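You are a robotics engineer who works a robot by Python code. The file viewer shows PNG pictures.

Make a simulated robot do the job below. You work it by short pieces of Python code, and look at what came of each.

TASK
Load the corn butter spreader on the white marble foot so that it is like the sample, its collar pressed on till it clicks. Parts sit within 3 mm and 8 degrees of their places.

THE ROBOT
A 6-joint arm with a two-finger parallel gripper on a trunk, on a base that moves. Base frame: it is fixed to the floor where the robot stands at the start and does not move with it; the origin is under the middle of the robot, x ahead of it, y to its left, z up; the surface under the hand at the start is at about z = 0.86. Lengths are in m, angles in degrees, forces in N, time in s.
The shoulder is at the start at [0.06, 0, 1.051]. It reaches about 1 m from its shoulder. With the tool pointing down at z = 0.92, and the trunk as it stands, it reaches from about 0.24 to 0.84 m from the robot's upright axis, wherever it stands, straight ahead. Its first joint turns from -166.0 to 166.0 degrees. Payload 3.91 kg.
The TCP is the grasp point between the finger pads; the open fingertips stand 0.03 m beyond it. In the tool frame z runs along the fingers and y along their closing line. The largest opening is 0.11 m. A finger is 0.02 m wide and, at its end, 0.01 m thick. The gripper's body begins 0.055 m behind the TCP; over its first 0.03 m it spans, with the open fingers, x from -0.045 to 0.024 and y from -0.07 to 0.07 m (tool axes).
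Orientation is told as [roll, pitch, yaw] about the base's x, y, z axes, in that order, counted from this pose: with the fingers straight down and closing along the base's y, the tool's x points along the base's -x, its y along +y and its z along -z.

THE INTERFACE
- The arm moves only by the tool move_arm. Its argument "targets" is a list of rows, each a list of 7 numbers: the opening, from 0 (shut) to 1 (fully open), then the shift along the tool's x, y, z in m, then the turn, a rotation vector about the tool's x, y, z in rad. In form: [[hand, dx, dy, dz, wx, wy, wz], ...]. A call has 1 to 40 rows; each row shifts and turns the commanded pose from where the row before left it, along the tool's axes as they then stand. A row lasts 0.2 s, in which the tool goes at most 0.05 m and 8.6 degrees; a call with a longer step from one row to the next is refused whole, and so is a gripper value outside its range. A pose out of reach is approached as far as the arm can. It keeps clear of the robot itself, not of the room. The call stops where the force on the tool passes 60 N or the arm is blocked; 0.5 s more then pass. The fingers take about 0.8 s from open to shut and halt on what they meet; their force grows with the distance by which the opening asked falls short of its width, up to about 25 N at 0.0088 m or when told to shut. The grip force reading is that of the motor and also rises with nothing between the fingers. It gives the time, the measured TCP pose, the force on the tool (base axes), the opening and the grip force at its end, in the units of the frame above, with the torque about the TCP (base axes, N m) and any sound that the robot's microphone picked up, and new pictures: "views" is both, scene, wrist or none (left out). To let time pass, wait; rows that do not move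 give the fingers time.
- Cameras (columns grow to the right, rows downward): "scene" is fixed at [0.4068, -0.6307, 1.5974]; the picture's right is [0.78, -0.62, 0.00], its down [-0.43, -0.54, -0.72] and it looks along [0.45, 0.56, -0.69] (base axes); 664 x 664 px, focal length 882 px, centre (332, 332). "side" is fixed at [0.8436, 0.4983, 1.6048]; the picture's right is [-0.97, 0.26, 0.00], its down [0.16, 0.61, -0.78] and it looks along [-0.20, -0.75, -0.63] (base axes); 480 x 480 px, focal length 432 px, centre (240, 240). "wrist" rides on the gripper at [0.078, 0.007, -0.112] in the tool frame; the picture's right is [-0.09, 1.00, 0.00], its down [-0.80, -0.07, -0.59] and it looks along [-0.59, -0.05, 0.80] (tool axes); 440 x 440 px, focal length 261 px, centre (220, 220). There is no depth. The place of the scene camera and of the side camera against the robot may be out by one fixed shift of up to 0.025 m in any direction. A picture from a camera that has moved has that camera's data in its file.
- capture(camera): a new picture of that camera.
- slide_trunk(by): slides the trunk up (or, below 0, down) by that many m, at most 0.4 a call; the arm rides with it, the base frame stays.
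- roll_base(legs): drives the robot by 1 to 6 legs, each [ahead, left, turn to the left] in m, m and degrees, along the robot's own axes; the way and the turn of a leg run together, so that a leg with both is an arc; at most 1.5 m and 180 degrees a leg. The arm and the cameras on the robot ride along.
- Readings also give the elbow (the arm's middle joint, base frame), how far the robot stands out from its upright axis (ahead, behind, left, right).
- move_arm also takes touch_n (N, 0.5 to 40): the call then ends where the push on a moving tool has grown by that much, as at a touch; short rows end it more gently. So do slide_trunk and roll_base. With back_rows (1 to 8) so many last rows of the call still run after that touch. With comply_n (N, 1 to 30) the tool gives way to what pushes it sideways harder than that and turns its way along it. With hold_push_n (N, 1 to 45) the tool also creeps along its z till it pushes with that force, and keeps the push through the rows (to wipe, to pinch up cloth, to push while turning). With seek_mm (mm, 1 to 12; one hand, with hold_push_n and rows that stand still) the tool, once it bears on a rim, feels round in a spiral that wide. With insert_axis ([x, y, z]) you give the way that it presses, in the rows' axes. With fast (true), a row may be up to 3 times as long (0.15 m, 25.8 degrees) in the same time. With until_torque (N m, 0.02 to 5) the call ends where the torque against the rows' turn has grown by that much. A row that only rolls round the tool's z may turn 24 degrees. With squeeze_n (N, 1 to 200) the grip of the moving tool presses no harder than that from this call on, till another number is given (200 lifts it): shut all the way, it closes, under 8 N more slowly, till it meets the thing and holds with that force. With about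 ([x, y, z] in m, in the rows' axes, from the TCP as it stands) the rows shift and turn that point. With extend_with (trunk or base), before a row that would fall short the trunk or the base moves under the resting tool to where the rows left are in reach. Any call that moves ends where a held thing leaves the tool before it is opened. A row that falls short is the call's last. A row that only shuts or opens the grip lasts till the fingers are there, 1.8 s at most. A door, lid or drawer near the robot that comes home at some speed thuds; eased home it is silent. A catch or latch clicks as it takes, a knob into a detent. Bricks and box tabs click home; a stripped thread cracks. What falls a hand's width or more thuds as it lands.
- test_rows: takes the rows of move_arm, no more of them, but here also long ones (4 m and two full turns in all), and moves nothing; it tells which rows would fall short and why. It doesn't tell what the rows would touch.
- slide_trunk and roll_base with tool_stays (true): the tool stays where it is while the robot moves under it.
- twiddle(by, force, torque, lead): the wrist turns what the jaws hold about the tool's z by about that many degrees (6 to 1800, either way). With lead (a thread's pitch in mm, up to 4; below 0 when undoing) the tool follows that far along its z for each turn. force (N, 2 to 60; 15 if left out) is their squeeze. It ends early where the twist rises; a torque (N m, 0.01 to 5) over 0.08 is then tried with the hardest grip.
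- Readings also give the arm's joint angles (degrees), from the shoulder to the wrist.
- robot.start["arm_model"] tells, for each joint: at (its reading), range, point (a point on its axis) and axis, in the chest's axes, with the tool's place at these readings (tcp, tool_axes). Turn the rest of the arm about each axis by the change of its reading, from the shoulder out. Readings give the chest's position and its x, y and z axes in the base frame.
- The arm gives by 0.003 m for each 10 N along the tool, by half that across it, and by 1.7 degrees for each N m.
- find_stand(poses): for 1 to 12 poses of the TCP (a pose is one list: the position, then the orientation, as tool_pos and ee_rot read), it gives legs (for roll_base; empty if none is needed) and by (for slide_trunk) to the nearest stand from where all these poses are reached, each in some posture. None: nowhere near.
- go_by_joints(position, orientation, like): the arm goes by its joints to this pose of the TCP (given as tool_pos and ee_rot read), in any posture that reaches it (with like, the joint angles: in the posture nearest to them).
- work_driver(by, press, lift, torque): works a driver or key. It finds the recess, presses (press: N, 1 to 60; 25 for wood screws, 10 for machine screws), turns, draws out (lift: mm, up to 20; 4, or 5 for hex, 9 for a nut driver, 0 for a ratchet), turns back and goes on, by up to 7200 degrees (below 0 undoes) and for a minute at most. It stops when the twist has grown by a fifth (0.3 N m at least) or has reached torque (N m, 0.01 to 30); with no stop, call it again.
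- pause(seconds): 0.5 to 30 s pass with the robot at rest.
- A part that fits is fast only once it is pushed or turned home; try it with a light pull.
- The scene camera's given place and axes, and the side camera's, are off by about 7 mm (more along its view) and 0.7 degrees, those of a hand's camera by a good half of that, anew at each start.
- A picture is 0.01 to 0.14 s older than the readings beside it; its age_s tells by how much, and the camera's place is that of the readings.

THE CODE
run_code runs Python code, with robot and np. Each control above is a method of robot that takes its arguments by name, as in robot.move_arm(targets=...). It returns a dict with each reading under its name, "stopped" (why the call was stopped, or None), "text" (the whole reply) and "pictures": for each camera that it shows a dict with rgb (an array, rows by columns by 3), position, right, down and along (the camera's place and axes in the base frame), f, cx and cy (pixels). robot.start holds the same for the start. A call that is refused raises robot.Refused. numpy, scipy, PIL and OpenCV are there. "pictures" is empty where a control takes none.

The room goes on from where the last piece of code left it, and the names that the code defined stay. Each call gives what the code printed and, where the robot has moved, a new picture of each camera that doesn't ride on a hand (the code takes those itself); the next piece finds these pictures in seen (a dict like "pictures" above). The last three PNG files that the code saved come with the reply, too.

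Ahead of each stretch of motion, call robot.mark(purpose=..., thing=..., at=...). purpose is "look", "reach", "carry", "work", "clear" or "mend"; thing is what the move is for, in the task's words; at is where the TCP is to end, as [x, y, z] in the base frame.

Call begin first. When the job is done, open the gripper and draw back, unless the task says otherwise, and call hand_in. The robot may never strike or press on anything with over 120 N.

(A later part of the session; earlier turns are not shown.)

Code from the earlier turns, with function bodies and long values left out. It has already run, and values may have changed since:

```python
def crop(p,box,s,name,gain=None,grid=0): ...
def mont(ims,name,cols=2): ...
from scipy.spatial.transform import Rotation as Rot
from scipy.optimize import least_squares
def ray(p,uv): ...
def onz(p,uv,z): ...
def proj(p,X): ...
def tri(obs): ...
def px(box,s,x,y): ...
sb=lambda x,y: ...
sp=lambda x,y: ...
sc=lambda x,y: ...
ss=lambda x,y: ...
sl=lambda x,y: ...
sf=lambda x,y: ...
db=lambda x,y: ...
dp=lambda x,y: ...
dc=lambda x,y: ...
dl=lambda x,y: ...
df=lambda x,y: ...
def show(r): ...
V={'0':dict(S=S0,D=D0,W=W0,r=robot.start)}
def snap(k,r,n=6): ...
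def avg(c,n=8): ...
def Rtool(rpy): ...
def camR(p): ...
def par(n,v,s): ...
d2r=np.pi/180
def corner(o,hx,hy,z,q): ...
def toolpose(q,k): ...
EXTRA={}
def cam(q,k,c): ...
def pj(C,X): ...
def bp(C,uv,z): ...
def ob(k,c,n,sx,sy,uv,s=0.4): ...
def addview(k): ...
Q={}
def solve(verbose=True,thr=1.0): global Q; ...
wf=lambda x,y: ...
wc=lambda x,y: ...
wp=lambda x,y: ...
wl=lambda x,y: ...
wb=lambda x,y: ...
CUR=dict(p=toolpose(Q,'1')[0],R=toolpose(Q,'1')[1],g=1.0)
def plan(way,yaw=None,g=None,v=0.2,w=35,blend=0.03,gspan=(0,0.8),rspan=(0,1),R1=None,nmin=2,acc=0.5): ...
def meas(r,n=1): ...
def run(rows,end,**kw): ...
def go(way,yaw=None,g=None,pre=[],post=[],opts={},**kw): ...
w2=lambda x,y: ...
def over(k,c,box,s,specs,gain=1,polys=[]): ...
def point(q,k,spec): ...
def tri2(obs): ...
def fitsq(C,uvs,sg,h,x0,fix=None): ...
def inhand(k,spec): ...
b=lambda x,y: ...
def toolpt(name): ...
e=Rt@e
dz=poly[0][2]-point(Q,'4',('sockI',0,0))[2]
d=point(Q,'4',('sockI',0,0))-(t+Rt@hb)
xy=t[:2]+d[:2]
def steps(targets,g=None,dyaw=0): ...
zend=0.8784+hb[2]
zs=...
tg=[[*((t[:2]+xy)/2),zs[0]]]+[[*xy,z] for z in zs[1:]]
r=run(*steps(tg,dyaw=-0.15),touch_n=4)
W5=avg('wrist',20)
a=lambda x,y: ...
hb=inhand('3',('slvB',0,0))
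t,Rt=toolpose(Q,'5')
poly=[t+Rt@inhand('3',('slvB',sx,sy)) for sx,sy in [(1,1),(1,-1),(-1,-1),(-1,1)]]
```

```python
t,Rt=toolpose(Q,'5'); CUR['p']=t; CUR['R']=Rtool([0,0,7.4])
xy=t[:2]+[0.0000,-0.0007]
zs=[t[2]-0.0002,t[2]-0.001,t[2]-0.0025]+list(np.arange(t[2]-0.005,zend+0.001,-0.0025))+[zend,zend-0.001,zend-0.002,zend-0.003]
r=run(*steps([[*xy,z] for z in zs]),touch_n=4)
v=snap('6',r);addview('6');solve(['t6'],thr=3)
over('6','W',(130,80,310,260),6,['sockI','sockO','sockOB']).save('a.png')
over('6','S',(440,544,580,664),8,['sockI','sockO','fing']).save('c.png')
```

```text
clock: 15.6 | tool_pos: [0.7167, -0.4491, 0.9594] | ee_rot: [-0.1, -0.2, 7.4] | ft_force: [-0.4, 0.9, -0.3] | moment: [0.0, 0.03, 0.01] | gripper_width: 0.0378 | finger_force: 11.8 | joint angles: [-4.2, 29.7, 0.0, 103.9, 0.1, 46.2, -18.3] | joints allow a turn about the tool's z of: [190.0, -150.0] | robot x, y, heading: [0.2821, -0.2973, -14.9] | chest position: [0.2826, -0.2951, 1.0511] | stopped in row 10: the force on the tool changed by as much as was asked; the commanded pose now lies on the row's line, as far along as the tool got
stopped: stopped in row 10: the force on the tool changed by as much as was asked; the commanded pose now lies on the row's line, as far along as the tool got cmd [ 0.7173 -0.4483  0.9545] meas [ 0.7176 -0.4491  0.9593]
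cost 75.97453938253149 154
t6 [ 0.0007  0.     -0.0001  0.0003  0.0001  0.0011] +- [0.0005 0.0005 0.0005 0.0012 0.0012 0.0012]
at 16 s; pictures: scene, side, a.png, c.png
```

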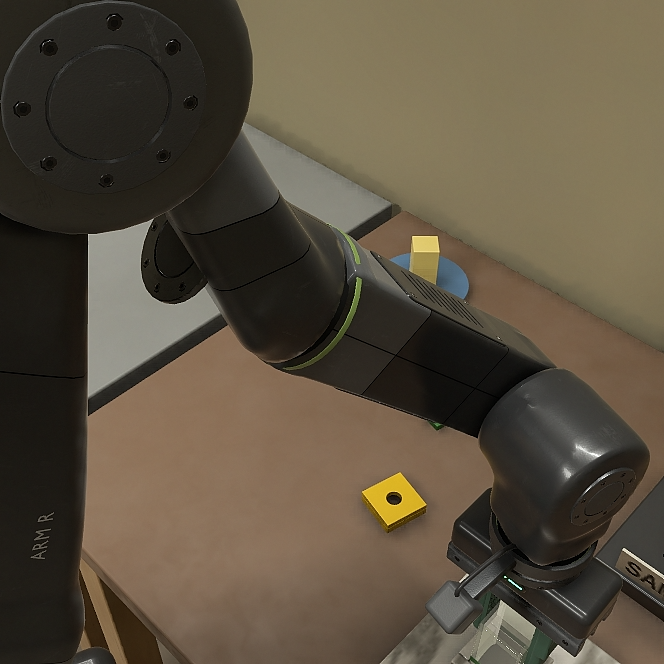

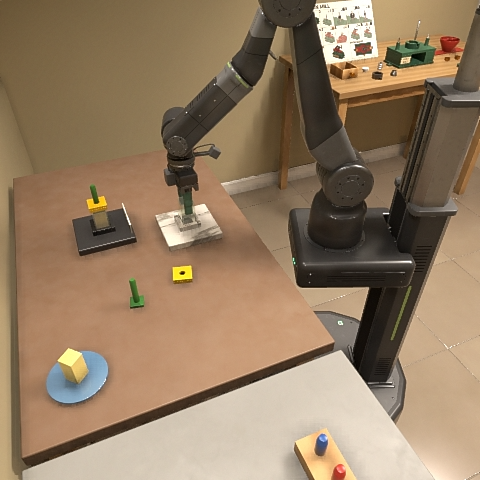

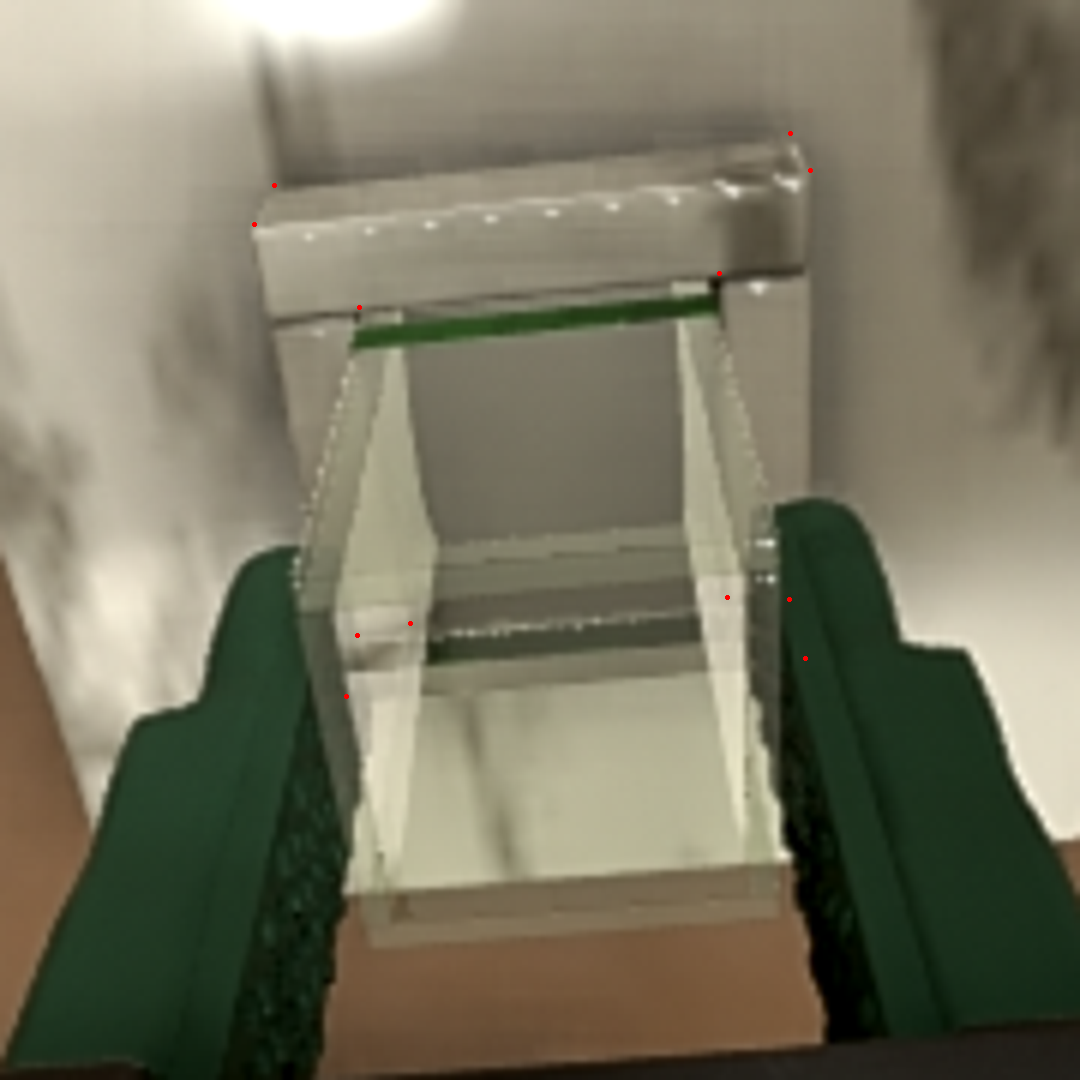

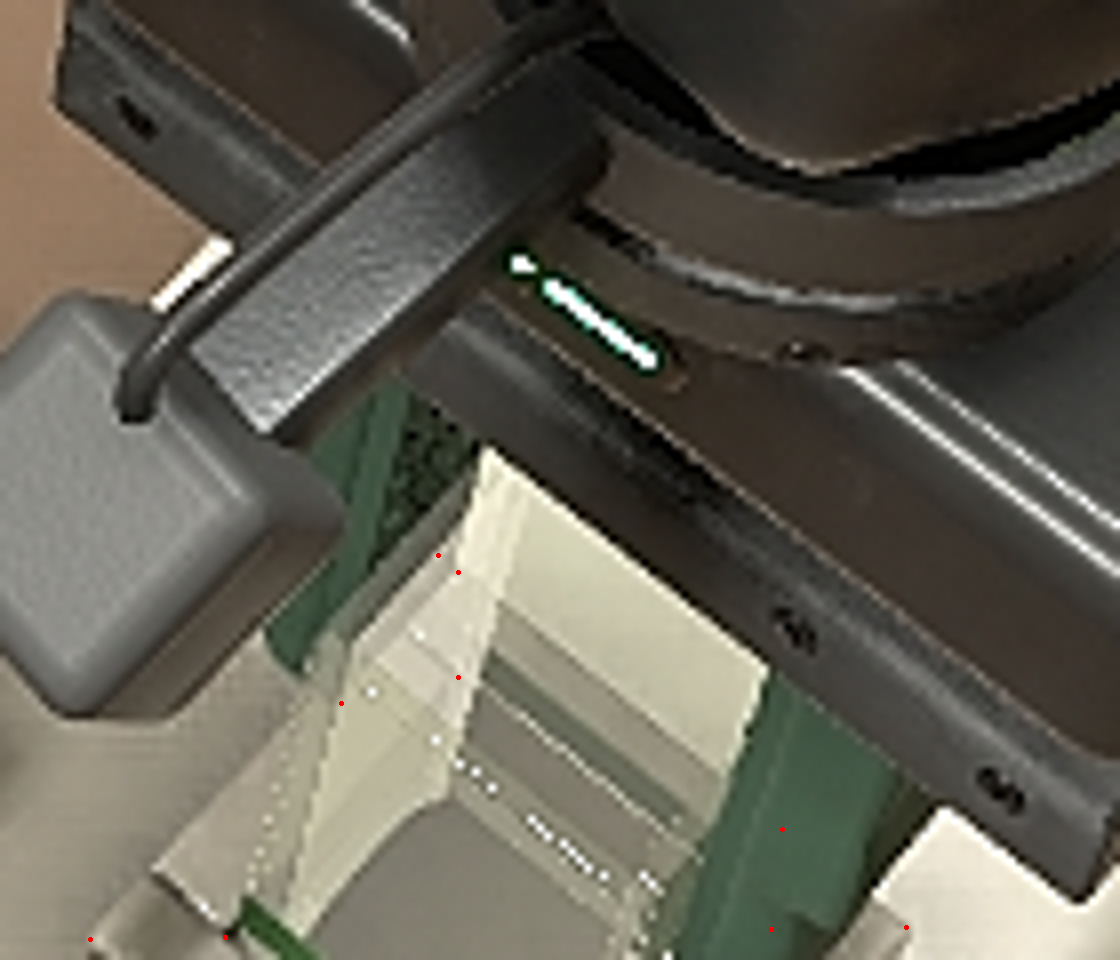

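```python
a=lambda x,y:px((130,80),6,x,y)
for n,sx,sy,uv in [('sockI',-1,-1,a(357,311)),('sockI',-1,1,a(721,276)),('sockO',-1,-1,a(252,229)),('sockO',-1,1,a(809,174)),('sockOB',-1,-1,a(273,190)),('sockOB',-1,1,a(792,138))]: ob('6','W',n,sx,sy,uv,0.35)
solve(['t6','but','foot'],thr=3)
t,Rt=toolpose(Q,'6'); CUR['p']=t; CUR['R']=Rtool([0,0,7.4])
robot.mark(purpose='clear',thing='clear sleeve',at=[float(t[0]),float(t[1]),float(t[2])])
rows,end=steps([t-[0,0,0.001]],g=0.5); r=run(rows+[[0.5,0,0,0,0,0,0]],end)
assert r['gripper_width']>0.048
o=Q['but']
robot.mark(purpose='reach',thing='butter',at=[float(o[0]),float(o[1]),0.949])
rows,end=plan([[t[0],t[1],1.035],[o[0],o[1],1.02],[o[0],o[1],0.978]],yaw=o[2]+90,blend=[0.04,0.035],rspan=(0.1,0.92))
print(robot.test_rows(targets=rows)['text'])
r=run(rows,end)
v=snap('7',r);addview('7');solve(['t7'],thr=3)
over('7','W',(130,80,310,260),6,['butT','butB','fing']).save('a.png')
over('7','S',(440,544,580,664),8,['sockI','sockO']).save('c.png')
mont([over('7','S',(385,215,465,295),7,['butT','butB','fing']),over('7','D',(30,320,110,400),7,['butT','butB','fing'])],'b.png')
```

```text
cost 77.71693541149772 160
but [  1.0075  -0.04   -38.5448   0.0155   0.0666   0.0081] +- [0.0007 0.0006 0.4937 0.0001 0.0007 0.0008]
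foot [ 0.7162 -0.4487  7.3903  0.0743  0.0739  0.0187  0.0294  0.0197  0.0344] +- [0.0004 0.0003 0.0925 0.0002 0.0002 0.0006 0.0001 0.0001 0.0006]
t6 [ 0.0005  0.0001 -0.0003  0.0003  0.0003  0.001 ] +- [0.0003 0.0003 0.0004 0.0012 0.0012 0.0012]
clock: 17.0 | tool_pos: [0.7165, -0.4484, 0.9589] | ee_rot: [0.0, 0.0, 7.5] | ft_force: [-0.5, -0.4, 0.1] | moment: [-0.05, 0.06, 0.03] | gripper_width: 0.055 | finger_force: 0.1 | joint angles: [-4.2, 29.9, 0.0, 103.9, 0.0, 46.2, -18.3] | joints allow a turn about the tool's z of: [190.0, -150.0] | robot x, y, heading: [0.2821, -0.2973, -14.9] | chest position: [0.2826, -0.2951, 1.0511]
stopped: None cmd [ 0.7172 -0.449   0.9581] meas [ 0.7176 -0.4481  0.9589]
every row is in reach
clock: 21.0 | tool_pos: [1.0109, -0.0389, 0.9771] | ee_rot: [-0.1, 0.2, 51.3] | ft_force: [0.4, -0.1, 0.0] | moment: [-0.01, -0.02, -0.04] | gripper_width: 0.055 | finger_force: 0.1 | joint angles: [-42.2, 64.7, 0.0, 32.5, -0.1, 82.8, -24.1] | joints allow a turn about the tool's z of: [190.0, -140.0] | robot x, y, heading: [0.2821, -0.2973, -14.9] | chest position: [0.2832, -0.2942, 1.0516]
stopped: None cmd [ 1.0075 -0.04    0.978 ] meas [ 1.0111 -0.0392  0.9777]
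cost 79.04016448089088 160
t7 [ 0.0001 -0.0002  0.0005  0.0007  0.0003 -0.0005] +- [0.0005 0.0005 0.0005 0.0012 0.0012 0.0012]
at 21 s; pictures: scene, side, a.png, c.png, b.png
```

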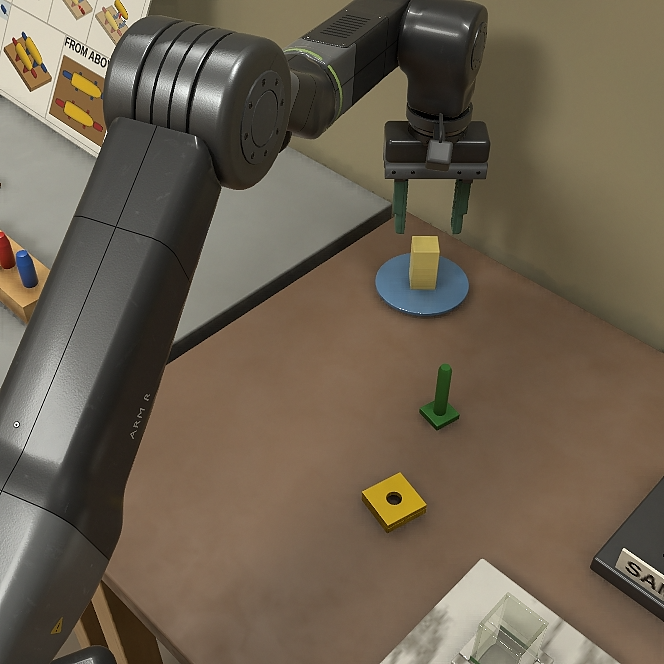

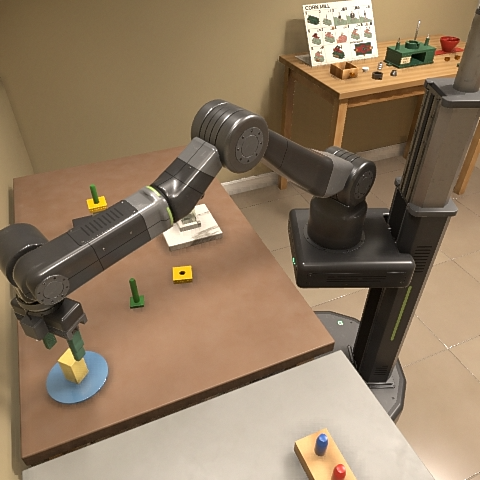

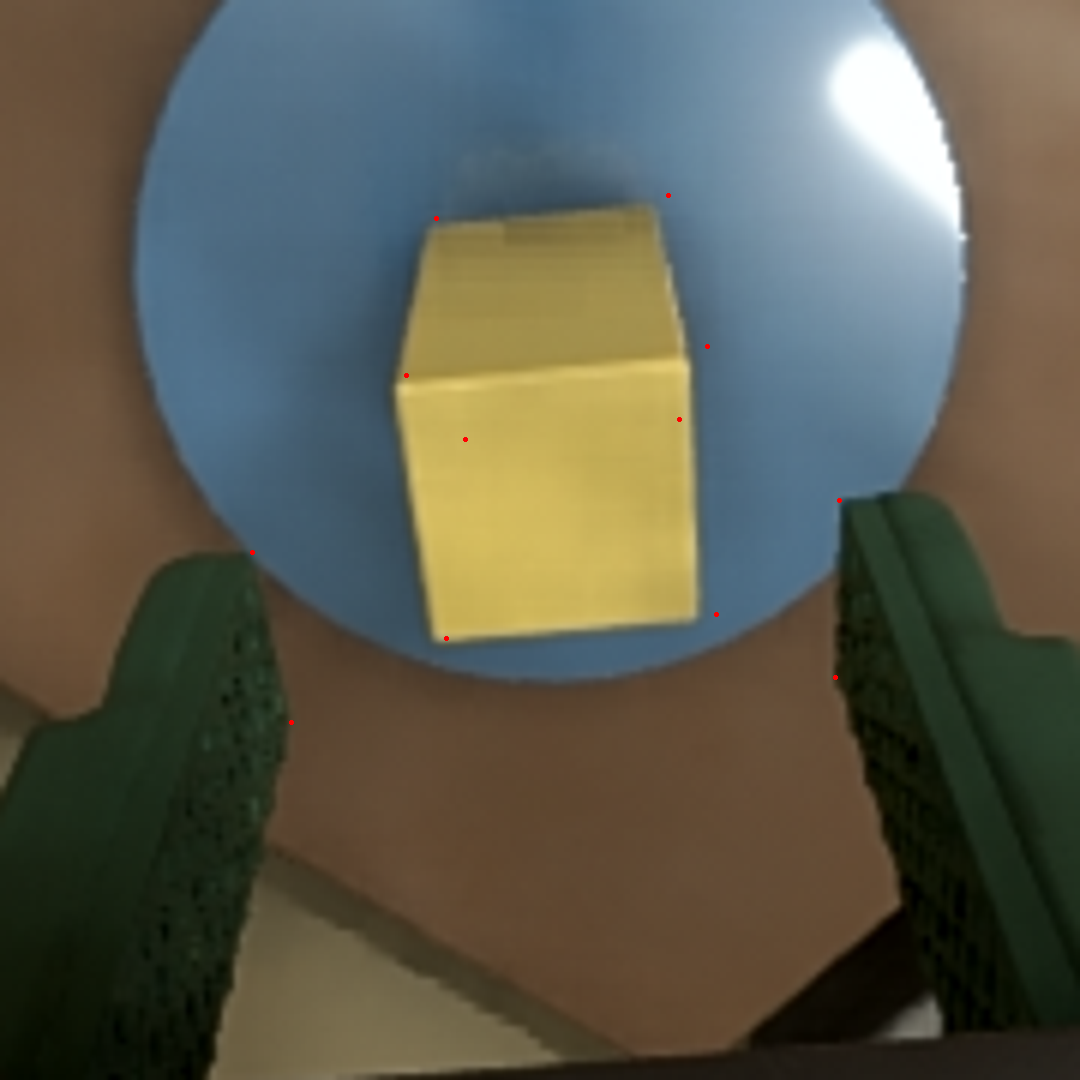

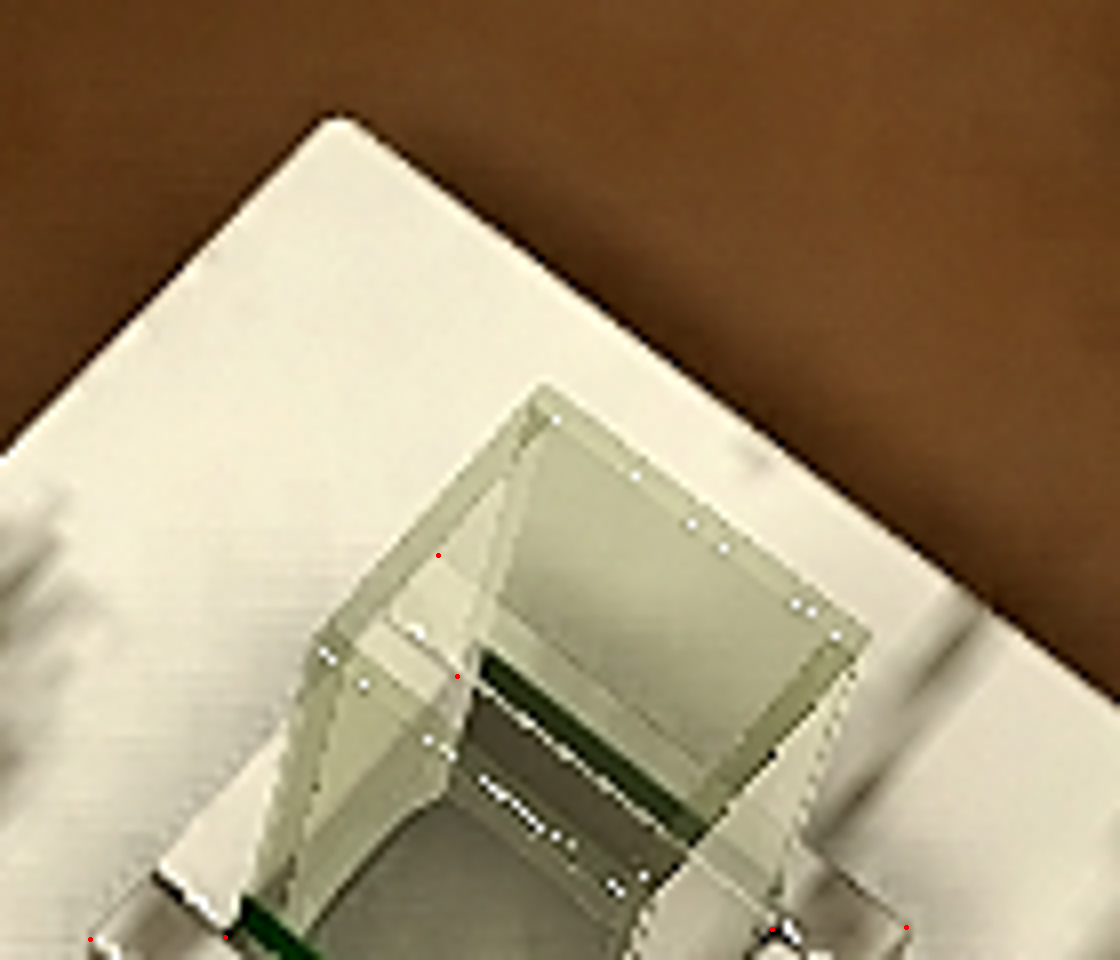

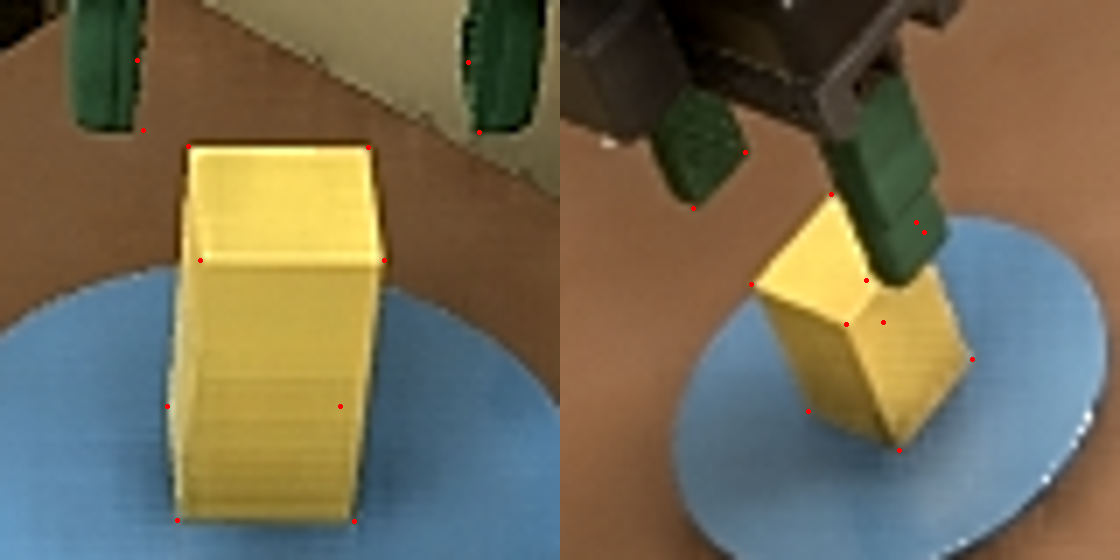

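```python
a=lambda x,y:px((130,80),6,x,y)
for n,sx,sy,uv in [('butT',1,-1,a(394,383)),('butT',-1,-1,a(691,356)),('butT',-1,1,a(699,621)),('butT',1,1,a(434,645)),('butB',1,-1,a(429,227)),('butB',-1,-1,a(655,204)),('fing',1,-1,a(252,552)),('fing',1,1,a(840,501))]: ob('7','W',n,sx,sy,uv,0.3)
ob('7','S','fing',1,1,px((385,215),7,139,132));ob('7','S','fing',1,-1,px((385,215),7,475,133))
ob('7','D','fing',-1,-1,px((30,320),7,133,208));ob('7','D','fing',1,-1,px((30,320),7,187,153))
par('sl2',[0.7162,-0.4487,7.4,0.095],[.002,.002,2,.002])
EXTRA['s2T']=lambda q,k,sx,sy:corner(q['sl2'],sx*q['slv'][3],sy*q['slv'][3],q['foot'][5]+q['slv'][4],q)
EXTRA['s2I']=lambda q,k,sx,sy:corner(q['sl2'],sx*q['slv'][5],sy*q['slv'][5],q['foot'][5]+q['slv'][4],q)
a=lambda x,y:px((440,544),8,x,y)
for sx,sy,uv in [(1,1,a(541,380)),(-1,1,a(309,640)),(1,-1,a(875,633))]: ob('7','S','s2T',sx,sy,uv)
solve(['t7','but','foot','sl2','camW','table'],thr=1)
print(toolpose(Q,'7')[0],inhand('7',('butT',0,0)),point(Q,'7',('butT',0,0)))
```

```text
cost 91.461134443145 175
camW [-0.0032 -0.0013  0.0041 -0.0004 -0.0045  0.0077] +- [0.0003 0.0002 0.0007 0.0012 0.0014 0.0011]
table [0.8603] +- [0.0008]
but [  1.0086  -0.04   -38.7845   0.0154   0.0664   0.0077] +- [0.0004 0.0004 0.2344 0.0001 0.0006 0.0007]
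foot [ 0.7161 -0.4486  7.3272  0.0743  0.0739  0.0189  0.0294  0.0197  0.0346] +- [0.0004 0.0003 0.0874 0.0002 0.0002 0.0006 0.0001 0.0001 0.0006]
t7 [-0.0005  0.      0.0005  0.0007  0.0011 -0.0002] +- [0.0004 0.0004 0.0004 0.0011 0.0011 0.0012]
sl2 [ 0.7169 -0.4483  7.5621  0.095 ] +- [0.0005 0.0004 0.4363 0.002 ]
  res 0 D ('slvT', -1, 1) [ 1.0841 -1.032 ]
  res 0 S ('T_c', 0, 0) [-1.118  -0.8824]
  res 0 W ('T_c', 0, 0) [-1.9537  1.9117]
[ 1.0104 -0.0389  0.9776] [0.0019 0.0007 0.0509] [ 1.0086 -0.04    0.9267]
at 21 s; pictures: none, as the robot has not moved
```

```python
t,Rt=toolpose(Q,'7'); CUR['p']=t; CUR['R']=Rtool([0,0,51.25])
o=Q['but']
robot.mark(purpose='reach',thing='butter',at=[float(o[0]),float(o[1]),0.947])
r=go([[o[0],o[1],0.947]],yaw=o[2]+90,g=0.38,v=0.07,post=[[0,0,0,0,0,0,0]],opts=dict(squeeze_n=8))
v=snap('8',r);addview('8');solve(['t8'],thr=3)
over('8','W',(150,100,290,240),8,['butT','butB','fing']).save('a.png')
mont([over('8','S',(385,215,465,295),7,['butT','butB','fing']),over('8','D',(30,320,110,400),7,['butT','butB','fing'])],'b.png')
```

```text
clock: 24.1 | tool_pos: [1.007, -0.0428, 0.9476] | ee_rot: [0.2, 0.2, 51.3] | ft_force: [0.0, 0.1, 0.7] | moment: [0.0, 0.0, 0.01] | gripper_width: 0.0305 | finger_force: 6.4 | joint angles: [-42.0, 65.8, 0.0, 35.3, 0.2, 78.9, -24.4] | joints allow a turn about the tool's z of: [190.0, -140.0] | robot x, y, heading: [0.2821, -0.2973, -14.9] | chest position: [0.2833, -0.2941, 1.0516]
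stopped: None cmd [ 1.0086 -0.04    0.947 ] meas [ 1.0073 -0.0424  0.9474]
cost 93.08032071369033 175
t8 [ 0.0003  0.0003 -0.0001  0.0008 -0.001  -0.0002] +- [0.0005 0.0005 0.0005 0.0012 0.0012 0.0012]
at 24 s; pictures: scene, side, a.png, b.png
```

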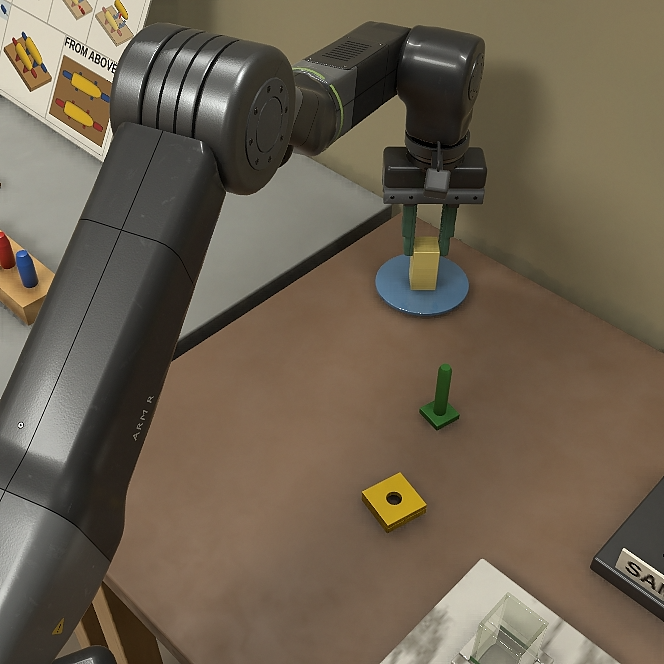

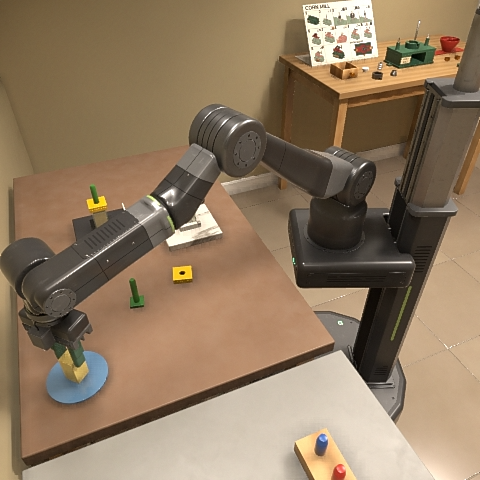

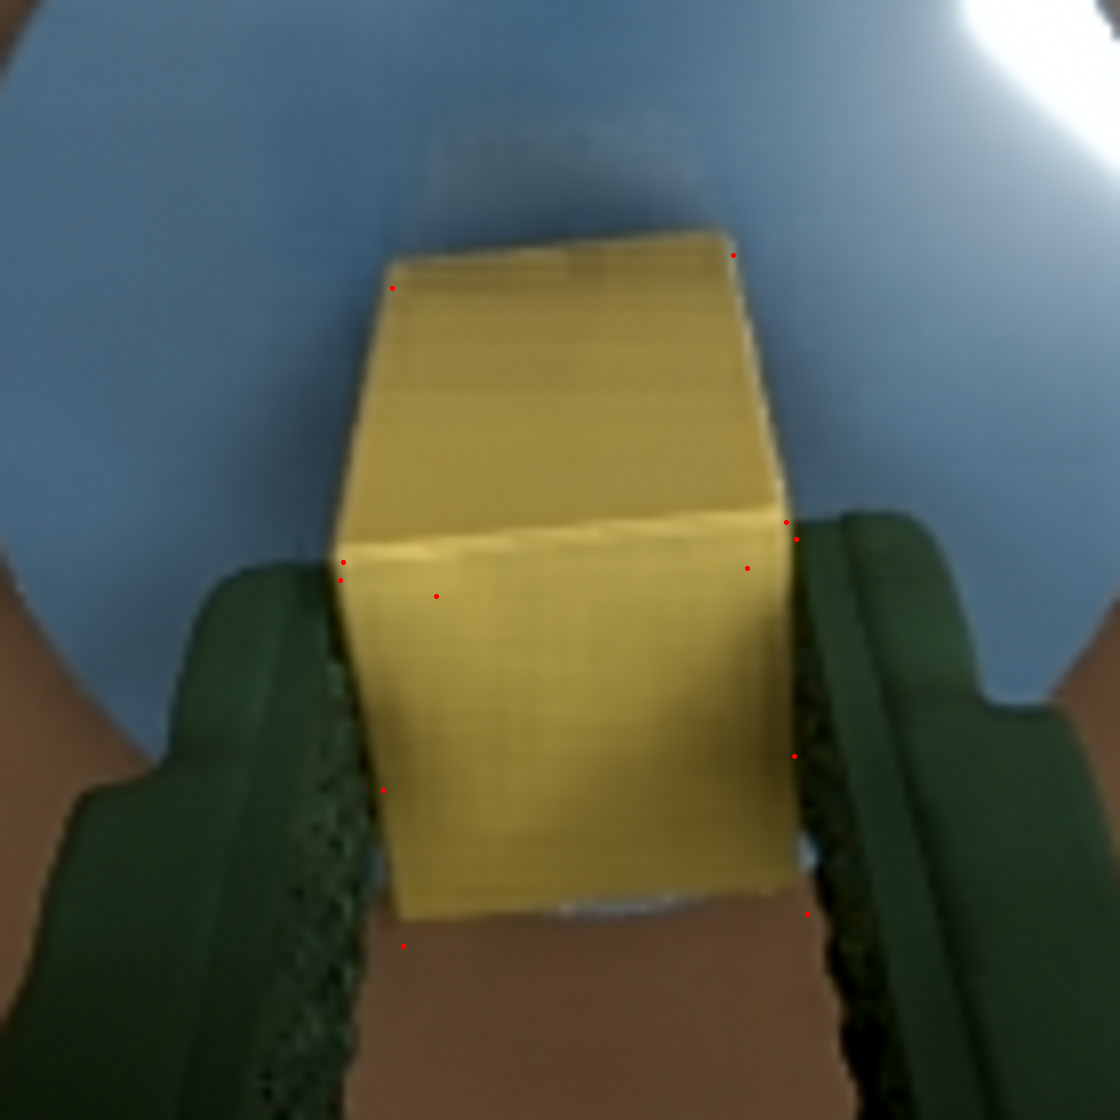

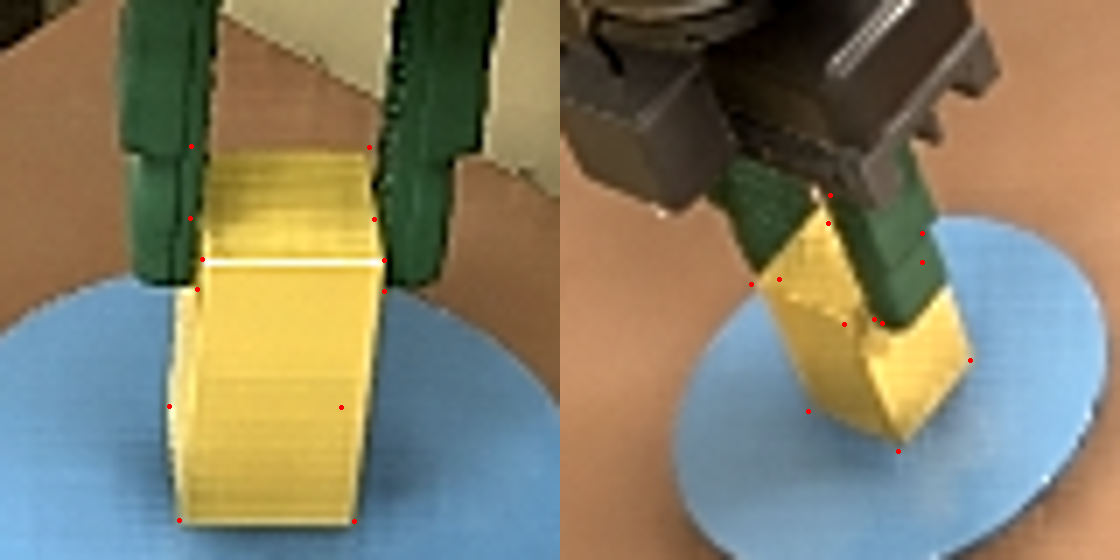

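```python
def toolcam(k):
    C=cam(Q,k,'W'); t,Rt=toolpose(Q,k); C=dict(C); C['position']=Rt.T@(C['position']-t); C['R']=Rt.T@C['R']; return C
def fitheld(k,obs,x0,sig,h):
    # obs: (sx,sy,depth below top,uv) with sx forward, sy left; x: top centre in tool frame, rotvec (deg), half width
    C=toolcam(k)
    def pt(x,sx,sy,dz): return x[:3]+Rot.from_rotvec(x[3:6]*d2r).apply([-sx*x[6],sy*x[6],dz])
    x0=np.r_[x0,h]; sig=np.r_[sig,0.0002]
    f=lambda u:np.r_[np.concatenate([(pj(C,pt(x0+u*sig,sx,sy,dz))-uv)/0.3 for sx,sy,dz,uv in obs]),u]
    r=least_squares(f,np.zeros(7)); x=x0+r.x*sig
    print('held',x,'+-',np.sqrt(np.diag(np.linalg.inv(r.jac.T@r.jac)))*sig,'res',np.abs(r.fun[:-7]).max()*0.3)
    return x,(lambda sx,sy,dz:pt(x,sx,sy,dz))
a=lambda x,y:px((150,100),8,x,y); HB=Q['but'][4]-Q['but'][5]
xb,pb=fitheld('8',[(-1,-1,0,a(331,553)),(-1,1,0,a(790,510)),(1,1,0,a(802,888)),(1,-1,0,a(397,922)),(-1,-1,HB,a(388,261)),(-1,1,HB,a(731,229))],[0,0,0.021,0,0,0],[.003,.0005,.0007,.3,.5,.3],0.0154)
print(pb(0,0,0),pb(0,0,HB))
s=Q['sl2']; ztop=point(Q,'8',('s2T',0,0))[2]
tgt=np.array([s[0],s[1],ztop+0.010])-Rtool([0,0,7.45])@pb(0,0,HB); print(tgt,ztop)
CUR['p']=np.array([1.0073,-0.0418,0.9473]); p=CUR['p']
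robot.mark(purpose='carry',thing='butter, into the sleeve',at=[float(tgt[0]),float(tgt[1]),0.987])
rows,end=plan([[p[0],p[1],1.02],[tgt[0],tgt[1],1.09],tgt],yaw=7.45,blend=[0.05,0.03],rspan=(0.08,0.9),acc=0.3)
print(robot.test_rows(targets=rows)['text'])
r=run(rows+[[0]*7],end)
v=snap('9',r,16);addview('9');solve(['t9'],thr=3)
over('9','W',(150,100,290,240),8,['s2T','s2I']).save('a.png')
over('9','S',(450,530,580,660),8,['s2T','s2I','fing']).save('b.png')
over('9','D',(155,150,215,230),13,['s2T','fing']).save('c.png')
```

```text
held [-0.0006  0.0002  0.021  -0.043   0.1499 -0.0587  0.0154] +- [0.0004 0.0001 0.0006 0.1521 0.1868 0.1828 0.0001] res 0.14127012909881387
[-0.0006  0.0002  0.021 ] [-0.0004  0.0002  0.0798]
[ 0.7165 -0.4486  1.0452] 0.9554399690056081
every row is in reach
clock: 29.2 | tool_pos: [0.7155, -0.4491, 1.0455] | ee_rot: [0.0, 0.3, 7.5] | ft_force: [-0.1, 0.3, 0.1] | moment: [0.03, -0.01, 0.0] | gripper_width: 0.0305 | finger_force: 6.6 | joint angles: [-4.3, 20.8, 0.0, 98.4, -0.1, 61.1, -18.1] | joints allow a turn about the tool's z of: [190.0, -150.0] | robot x, y, heading: [0.2821, -0.2973, -14.9] | chest position: [0.281, -0.2957, 1.0511]
stopped: None cmd [ 0.7165 -0.4486  1.0452] meas [ 0.7158 -0.4481  1.0463]
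cost 97.09337084012706 175
t9 [ 0.0002  0.0008  0.0007 -0.0012  0.0006 -0.0004] +- [0.0005 0.0005 0.0005 0.0012 0.0012 0.0012]
at 29 s; pictures: scene, side, a.png, b.png, c.png
```

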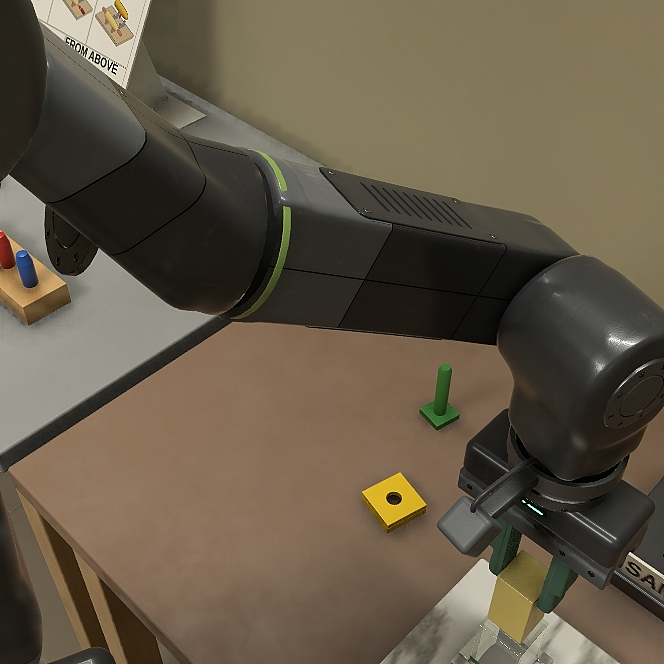

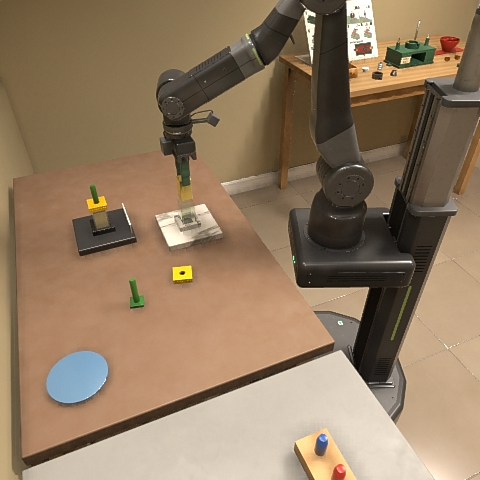

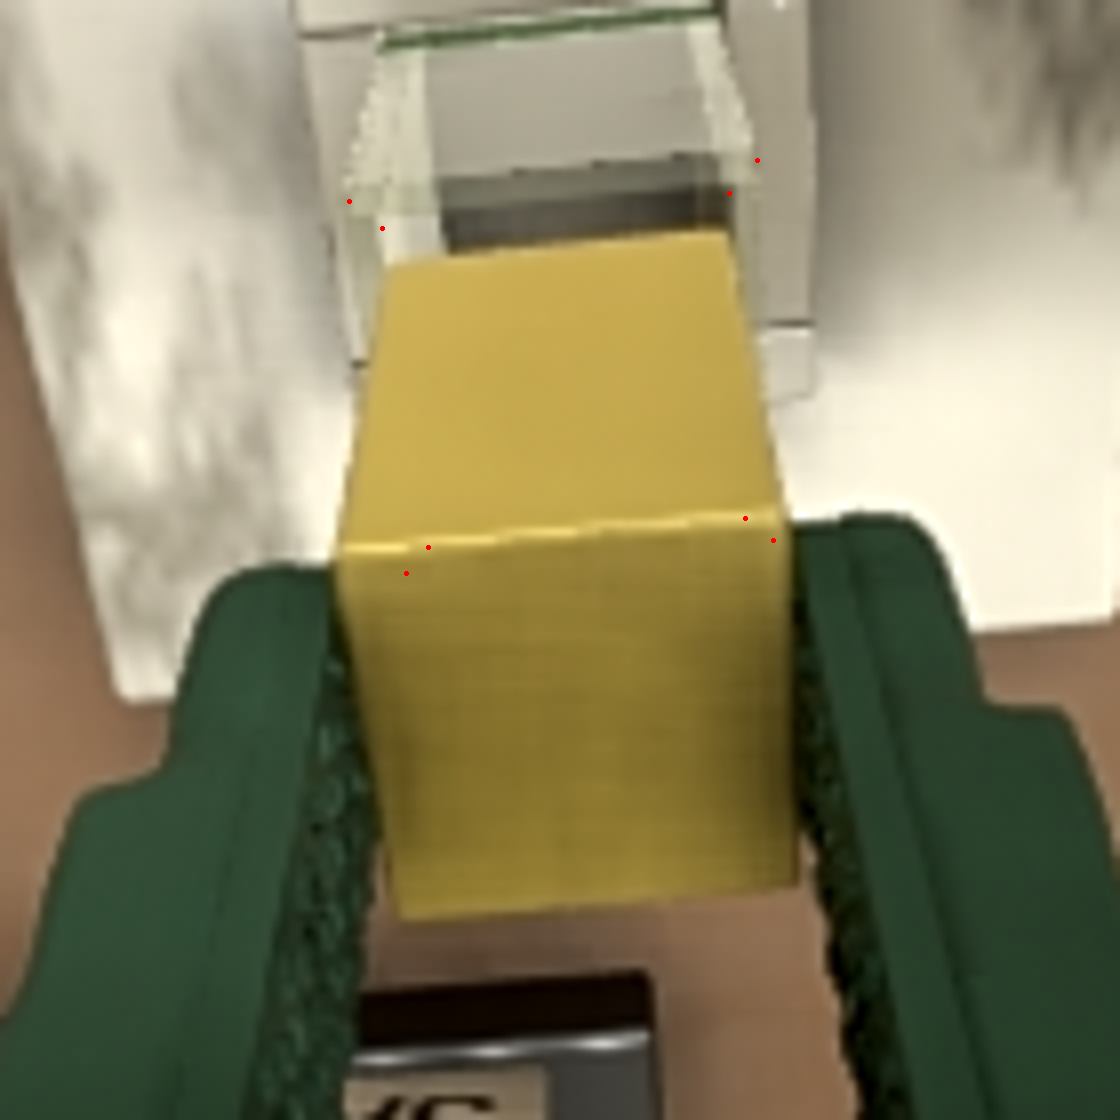

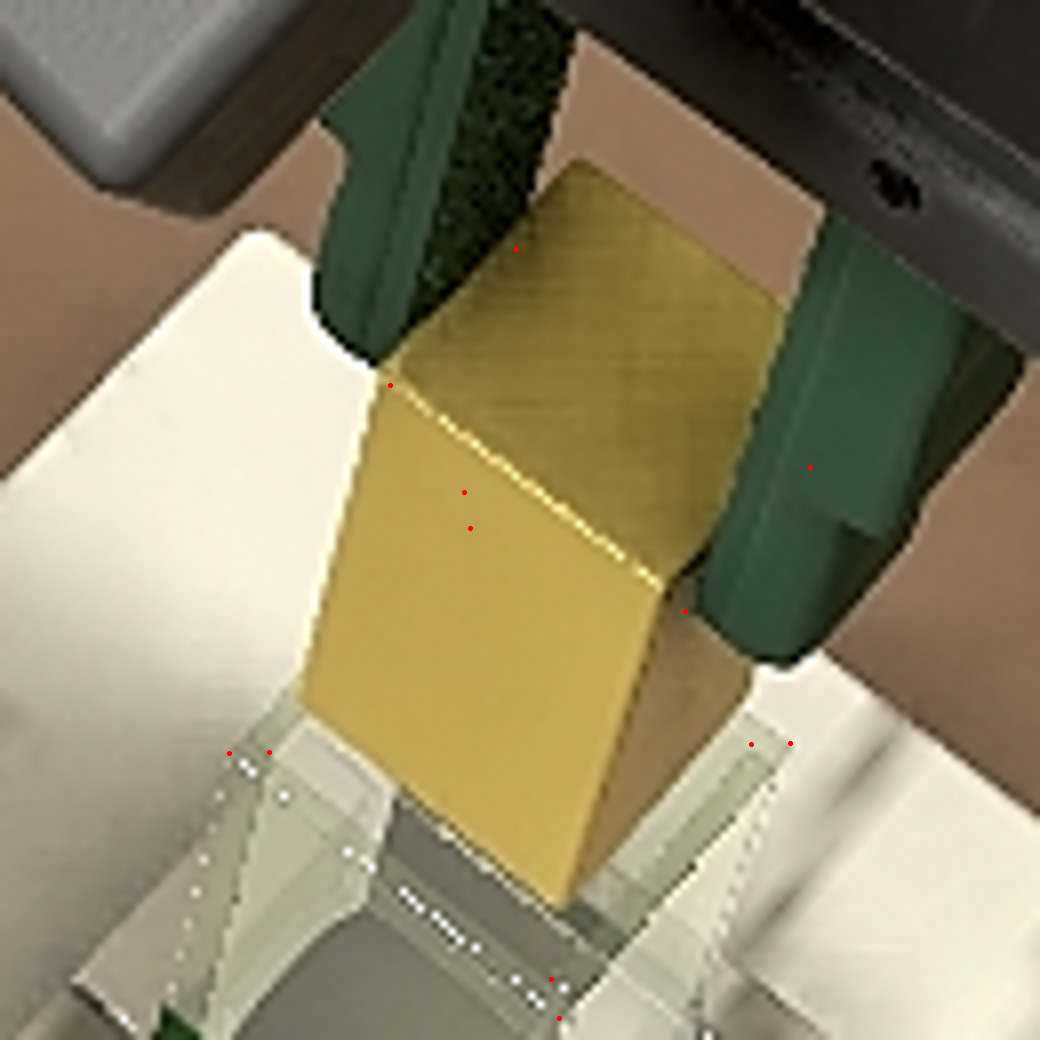

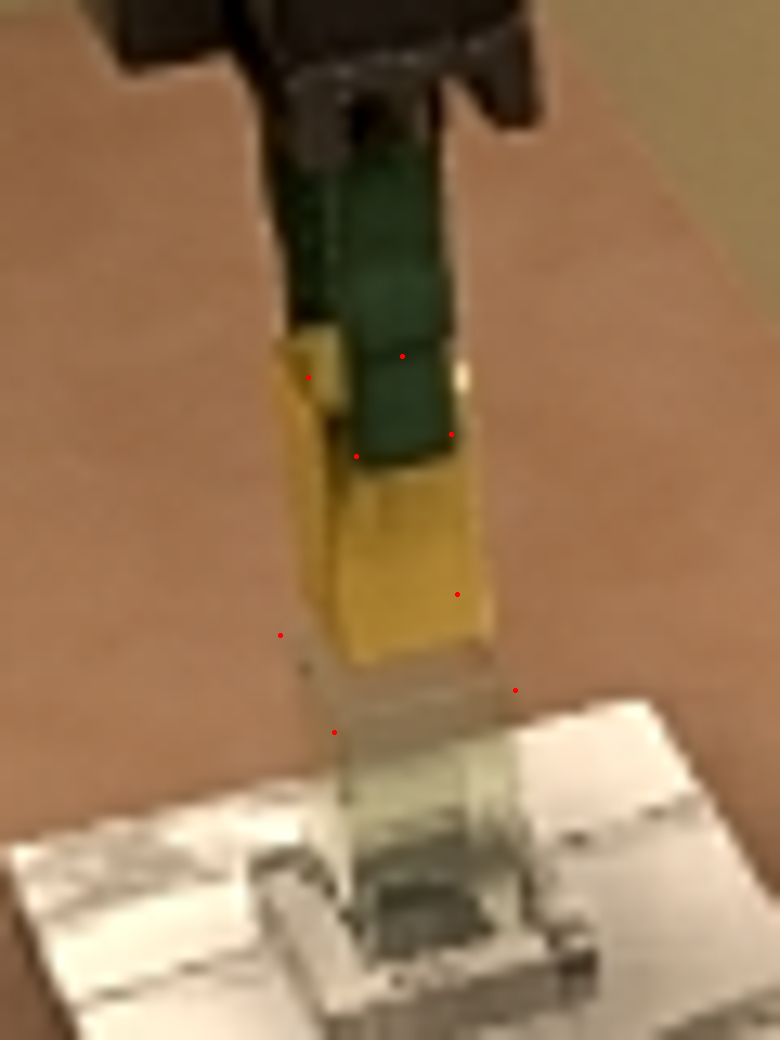

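```python
par('hb',[0,0,0.021,0,0,0],[.003,.0005,.0007,.3,.5,.3])
def held(name,pn,half,dz):
    def f(q,k,sx,sy):
        t,Rt=toolpose(q,k); x=q[pn]; h=half(q)
        return t+Rt@(x[:3]+Rot.from_rotvec(x[3:6]*d2r).apply([-sx*h,sy*h,dz(q)]))
    EXTRA[name]=f
held('hbT','hb',lambda q:q['but'][3],lambda q:0); held('hbB','hb',lambda q:q['but'][3],lambda q:q['but'][4]-q['but'][5])
a=lambda x,y:px((150,100),8,x,y); b=lambda x,y:px((450,530),8,x,y)
for n,sx,sy,uv in [('hbT',-1,-1,a(333,552)),('hbT',-1,1,a(790,510)),('hbT',1,1,a(801,886)),('hbT',1,-1,a(396,920)),('hbB',-1,-1,a(388,263)),('hbB',-1,1,a(729,230)),
 ('s2T',-1,-1,a(345,190)),('s2T',-1,1,a(757,150)),('s2I',-1,-1,a(381,216)),('s2I',-1,1,a(729,183)),('sockO',1,1,a(815,396)),('footT',1,-1,a(116,704))]: ob('9','W',n,sx,sy,uv,0.35)
for n,sx,sy,uv in [('hbT',-1,1,b(377,372)),('hbT',-1,-1,b(667,588)),('hbT',1,1,b(577,153)),('hbB',-1,1,b(297,707)),('hbB',-1,-1,b(566,912)),('hbB',1,-1,b(752,692)),('s2T',-1,-1,b(560,1020))]: ob('9','S',n,sx,sy,uv,0.35)
solve(['t9','hb','but','sl2','slv','foot'],thr=0.8)
def yawof(k,n): e=point(Q,k,(n,1,0))-point(Q,k,(n,-1,0)); return np.degrees(np.arctan2(e[1],e[0]))
print(point(Q,'9',('hbT',0,0)),point(Q,'9',('hbB',0,0)),point(Q,'9',('s2T',0,0)),yawof('9','hbB'),yawof('9','s2T'),toolpose(Q,'9')[0])
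sq=[(1,1),(1,-1),(-1,-1),(-1,1)]
poly=np.array([point(Q,'9',('hbB',*s)) for s in sq]); dz=poly[:,2].mean()-point(Q,'9',('s2T',0,0))[2]
over('9','W',(180,85,270,175),12,['s2T','s2I','sockO','sockI'],polys=[poly-[0,0,dz]]).save('a.png')
```

```text
cost 105.3039106784512 194
but [  1.0086  -0.0401 -38.7868   0.0154   0.0666   0.0076] +- [0.0004 0.0004 0.2344 0.0001 0.0006 0.0006]
slv [ 0.9387 -0.2836 16.3003  0.0191  0.0764  0.0164] +- [0.0004 0.0002 0.1344 0.0001 0.0004 0.0001]
foot [ 0.7159 -0.4487  7.2996  0.0743  0.074   0.0191  0.0294  0.0197  0.0348] +- [0.0003 0.0002 0.0844 0.0002 0.0002 0.0005 0.0001 0.0001 0.0005]
sl2 [ 0.7164 -0.4485  7.5183  0.095 ] +- [0.0004 0.0003 0.2596 0.002 ]
t9 [ 0.0007  0.0009  0.0005 -0.0013 -0.      0.0004] +- [0.0003 0.0003 0.0004 0.0011 0.0011 0.0012]
hb [-0.0007  0.0002  0.0213  0.1742 -0.0339 -0.1009] +- [0.0003 0.0001 0.0005 0.1442 0.2051 0.174 ]
  res 0 D ('slvT', -1, 1) [ 1.0859 -1.0261]
  res 0 D ('slvT', 1, -1) [-0.6981  0.5635]
  res 0 D ('footT', 1, 1) [-0.0028 -0.8013]
  res 0 S ('slvB', -1, 1) [-0.3167  0.7849]
  res 0 S ('T_c', 0, 0) [-1.1029 -0.7948]
  res 0 W ('T_c', 0, 0) [-1.7647  1.8562]
  res 9 S ('hbB', -1, 1) [-0.2065 -0.7833]
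[ 0.7168 -0.4479  1.0247] [ 0.7166 -0.4482  0.9657] [ 0.7164 -0.4485  0.9559] 7.622311531343658 7.518345525621465 [ 0.7162 -0.4482  1.046 ]
at 29 s; pictures: a.png
```

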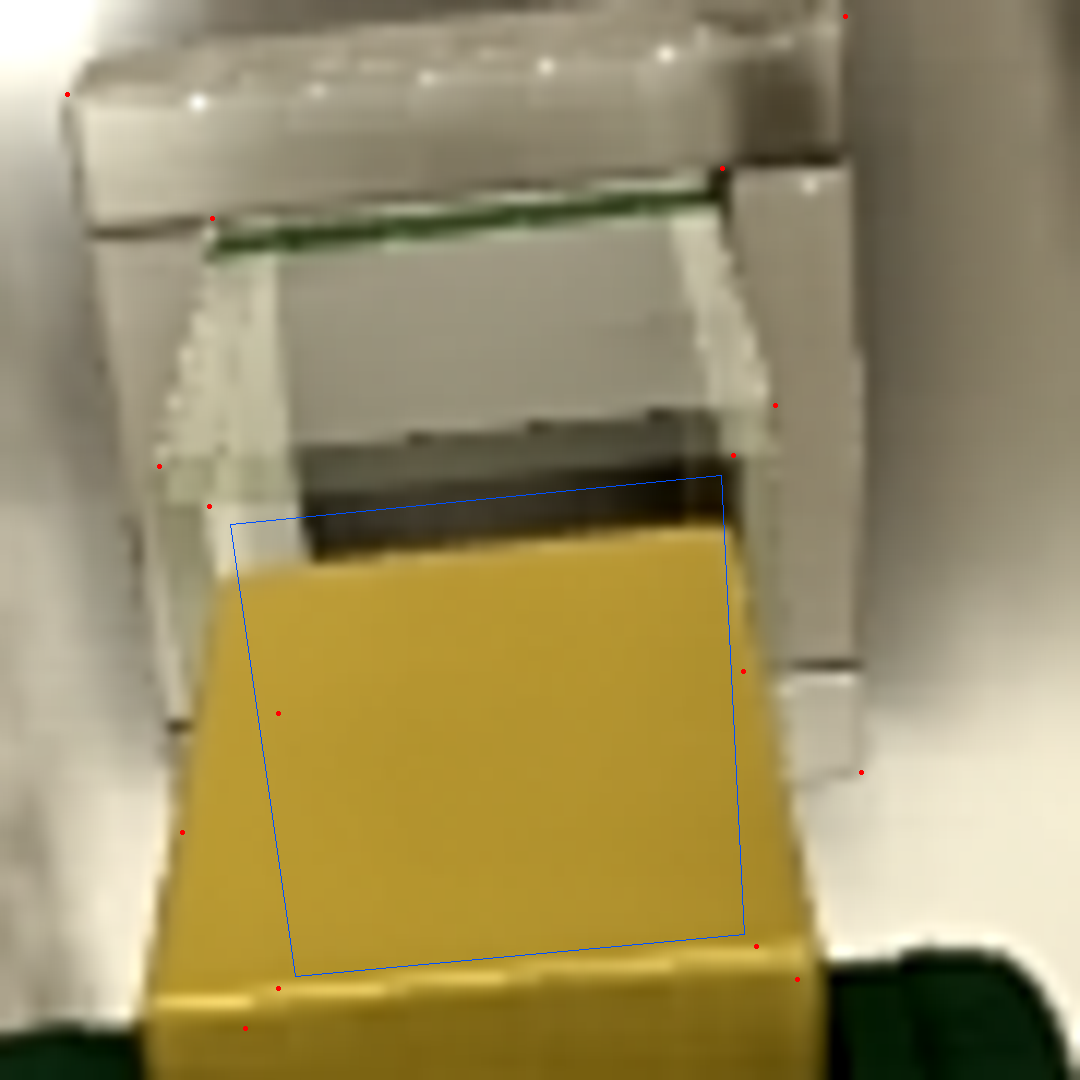

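```python
t,Rt=toolpose(Q,'9'); CUR['p']=t
xy=t[:2]+[-0.0005,-0.0004]
zs=[t[2]-0.003,t[2]-0.006,t[2]-0.0085,t[2]-0.011,t[2]-0.0135,t[2]-0.0165]
zs+=list(np.linspace(zs[-1],0.992,9)[1:])+[0.9895,0.988]
robot.mark(purpose='carry',thing='butter, into the sleeve',at=[float(xy[0]),float(xy[1]),0.988])
r=run(*steps([[*xy,z] for z in zs],dyaw=-0.05),touch_n=3)
v=snap('10',r,10);addview('10');solve(['t10'],thr=3)
over('10','W',(150,100,290,240),8,['s2T','s2I','hbT']).save('a.png')
over('10','S',(450,534,580,664),8,['s2T','s2I','fing']).save('b.png')
```

```text
clock: 32.7 | tool_pos: [0.7164, -0.4506, 0.9892] | ee_rot: [0.0, 0.3, 7.5] | ft_force: [-0.3, -0.3, -0.3] | moment: [0.01, 0.0, 0.0] | gripper_width: 0.0305 | finger_force: 6.3 | joint angles: [-4.2, 26.5, 0.0, 102.3, -0.1, 51.4, -18.3] | joints allow a turn about the tool's z of: [190.0, -150.0] | robot x, y, heading: [0.2821, -0.2973, -14.9] | chest position: [0.2812, -0.2958, 1.0511]
stopped: None cmd [ 0.7157 -0.4486  0.988 ] meas [ 0.7165 -0.4499  0.9884]
cost 107.95315853046412 194
t10 [ 0.0001  0.0006 -0.0006 -0.0003 -0.0007 -0.0007] +- [0.0005 0.0005 0.0005 0.0012 0.0012 0.0012]
at 33 s; pictures: scene, side, a.png, b.png
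```

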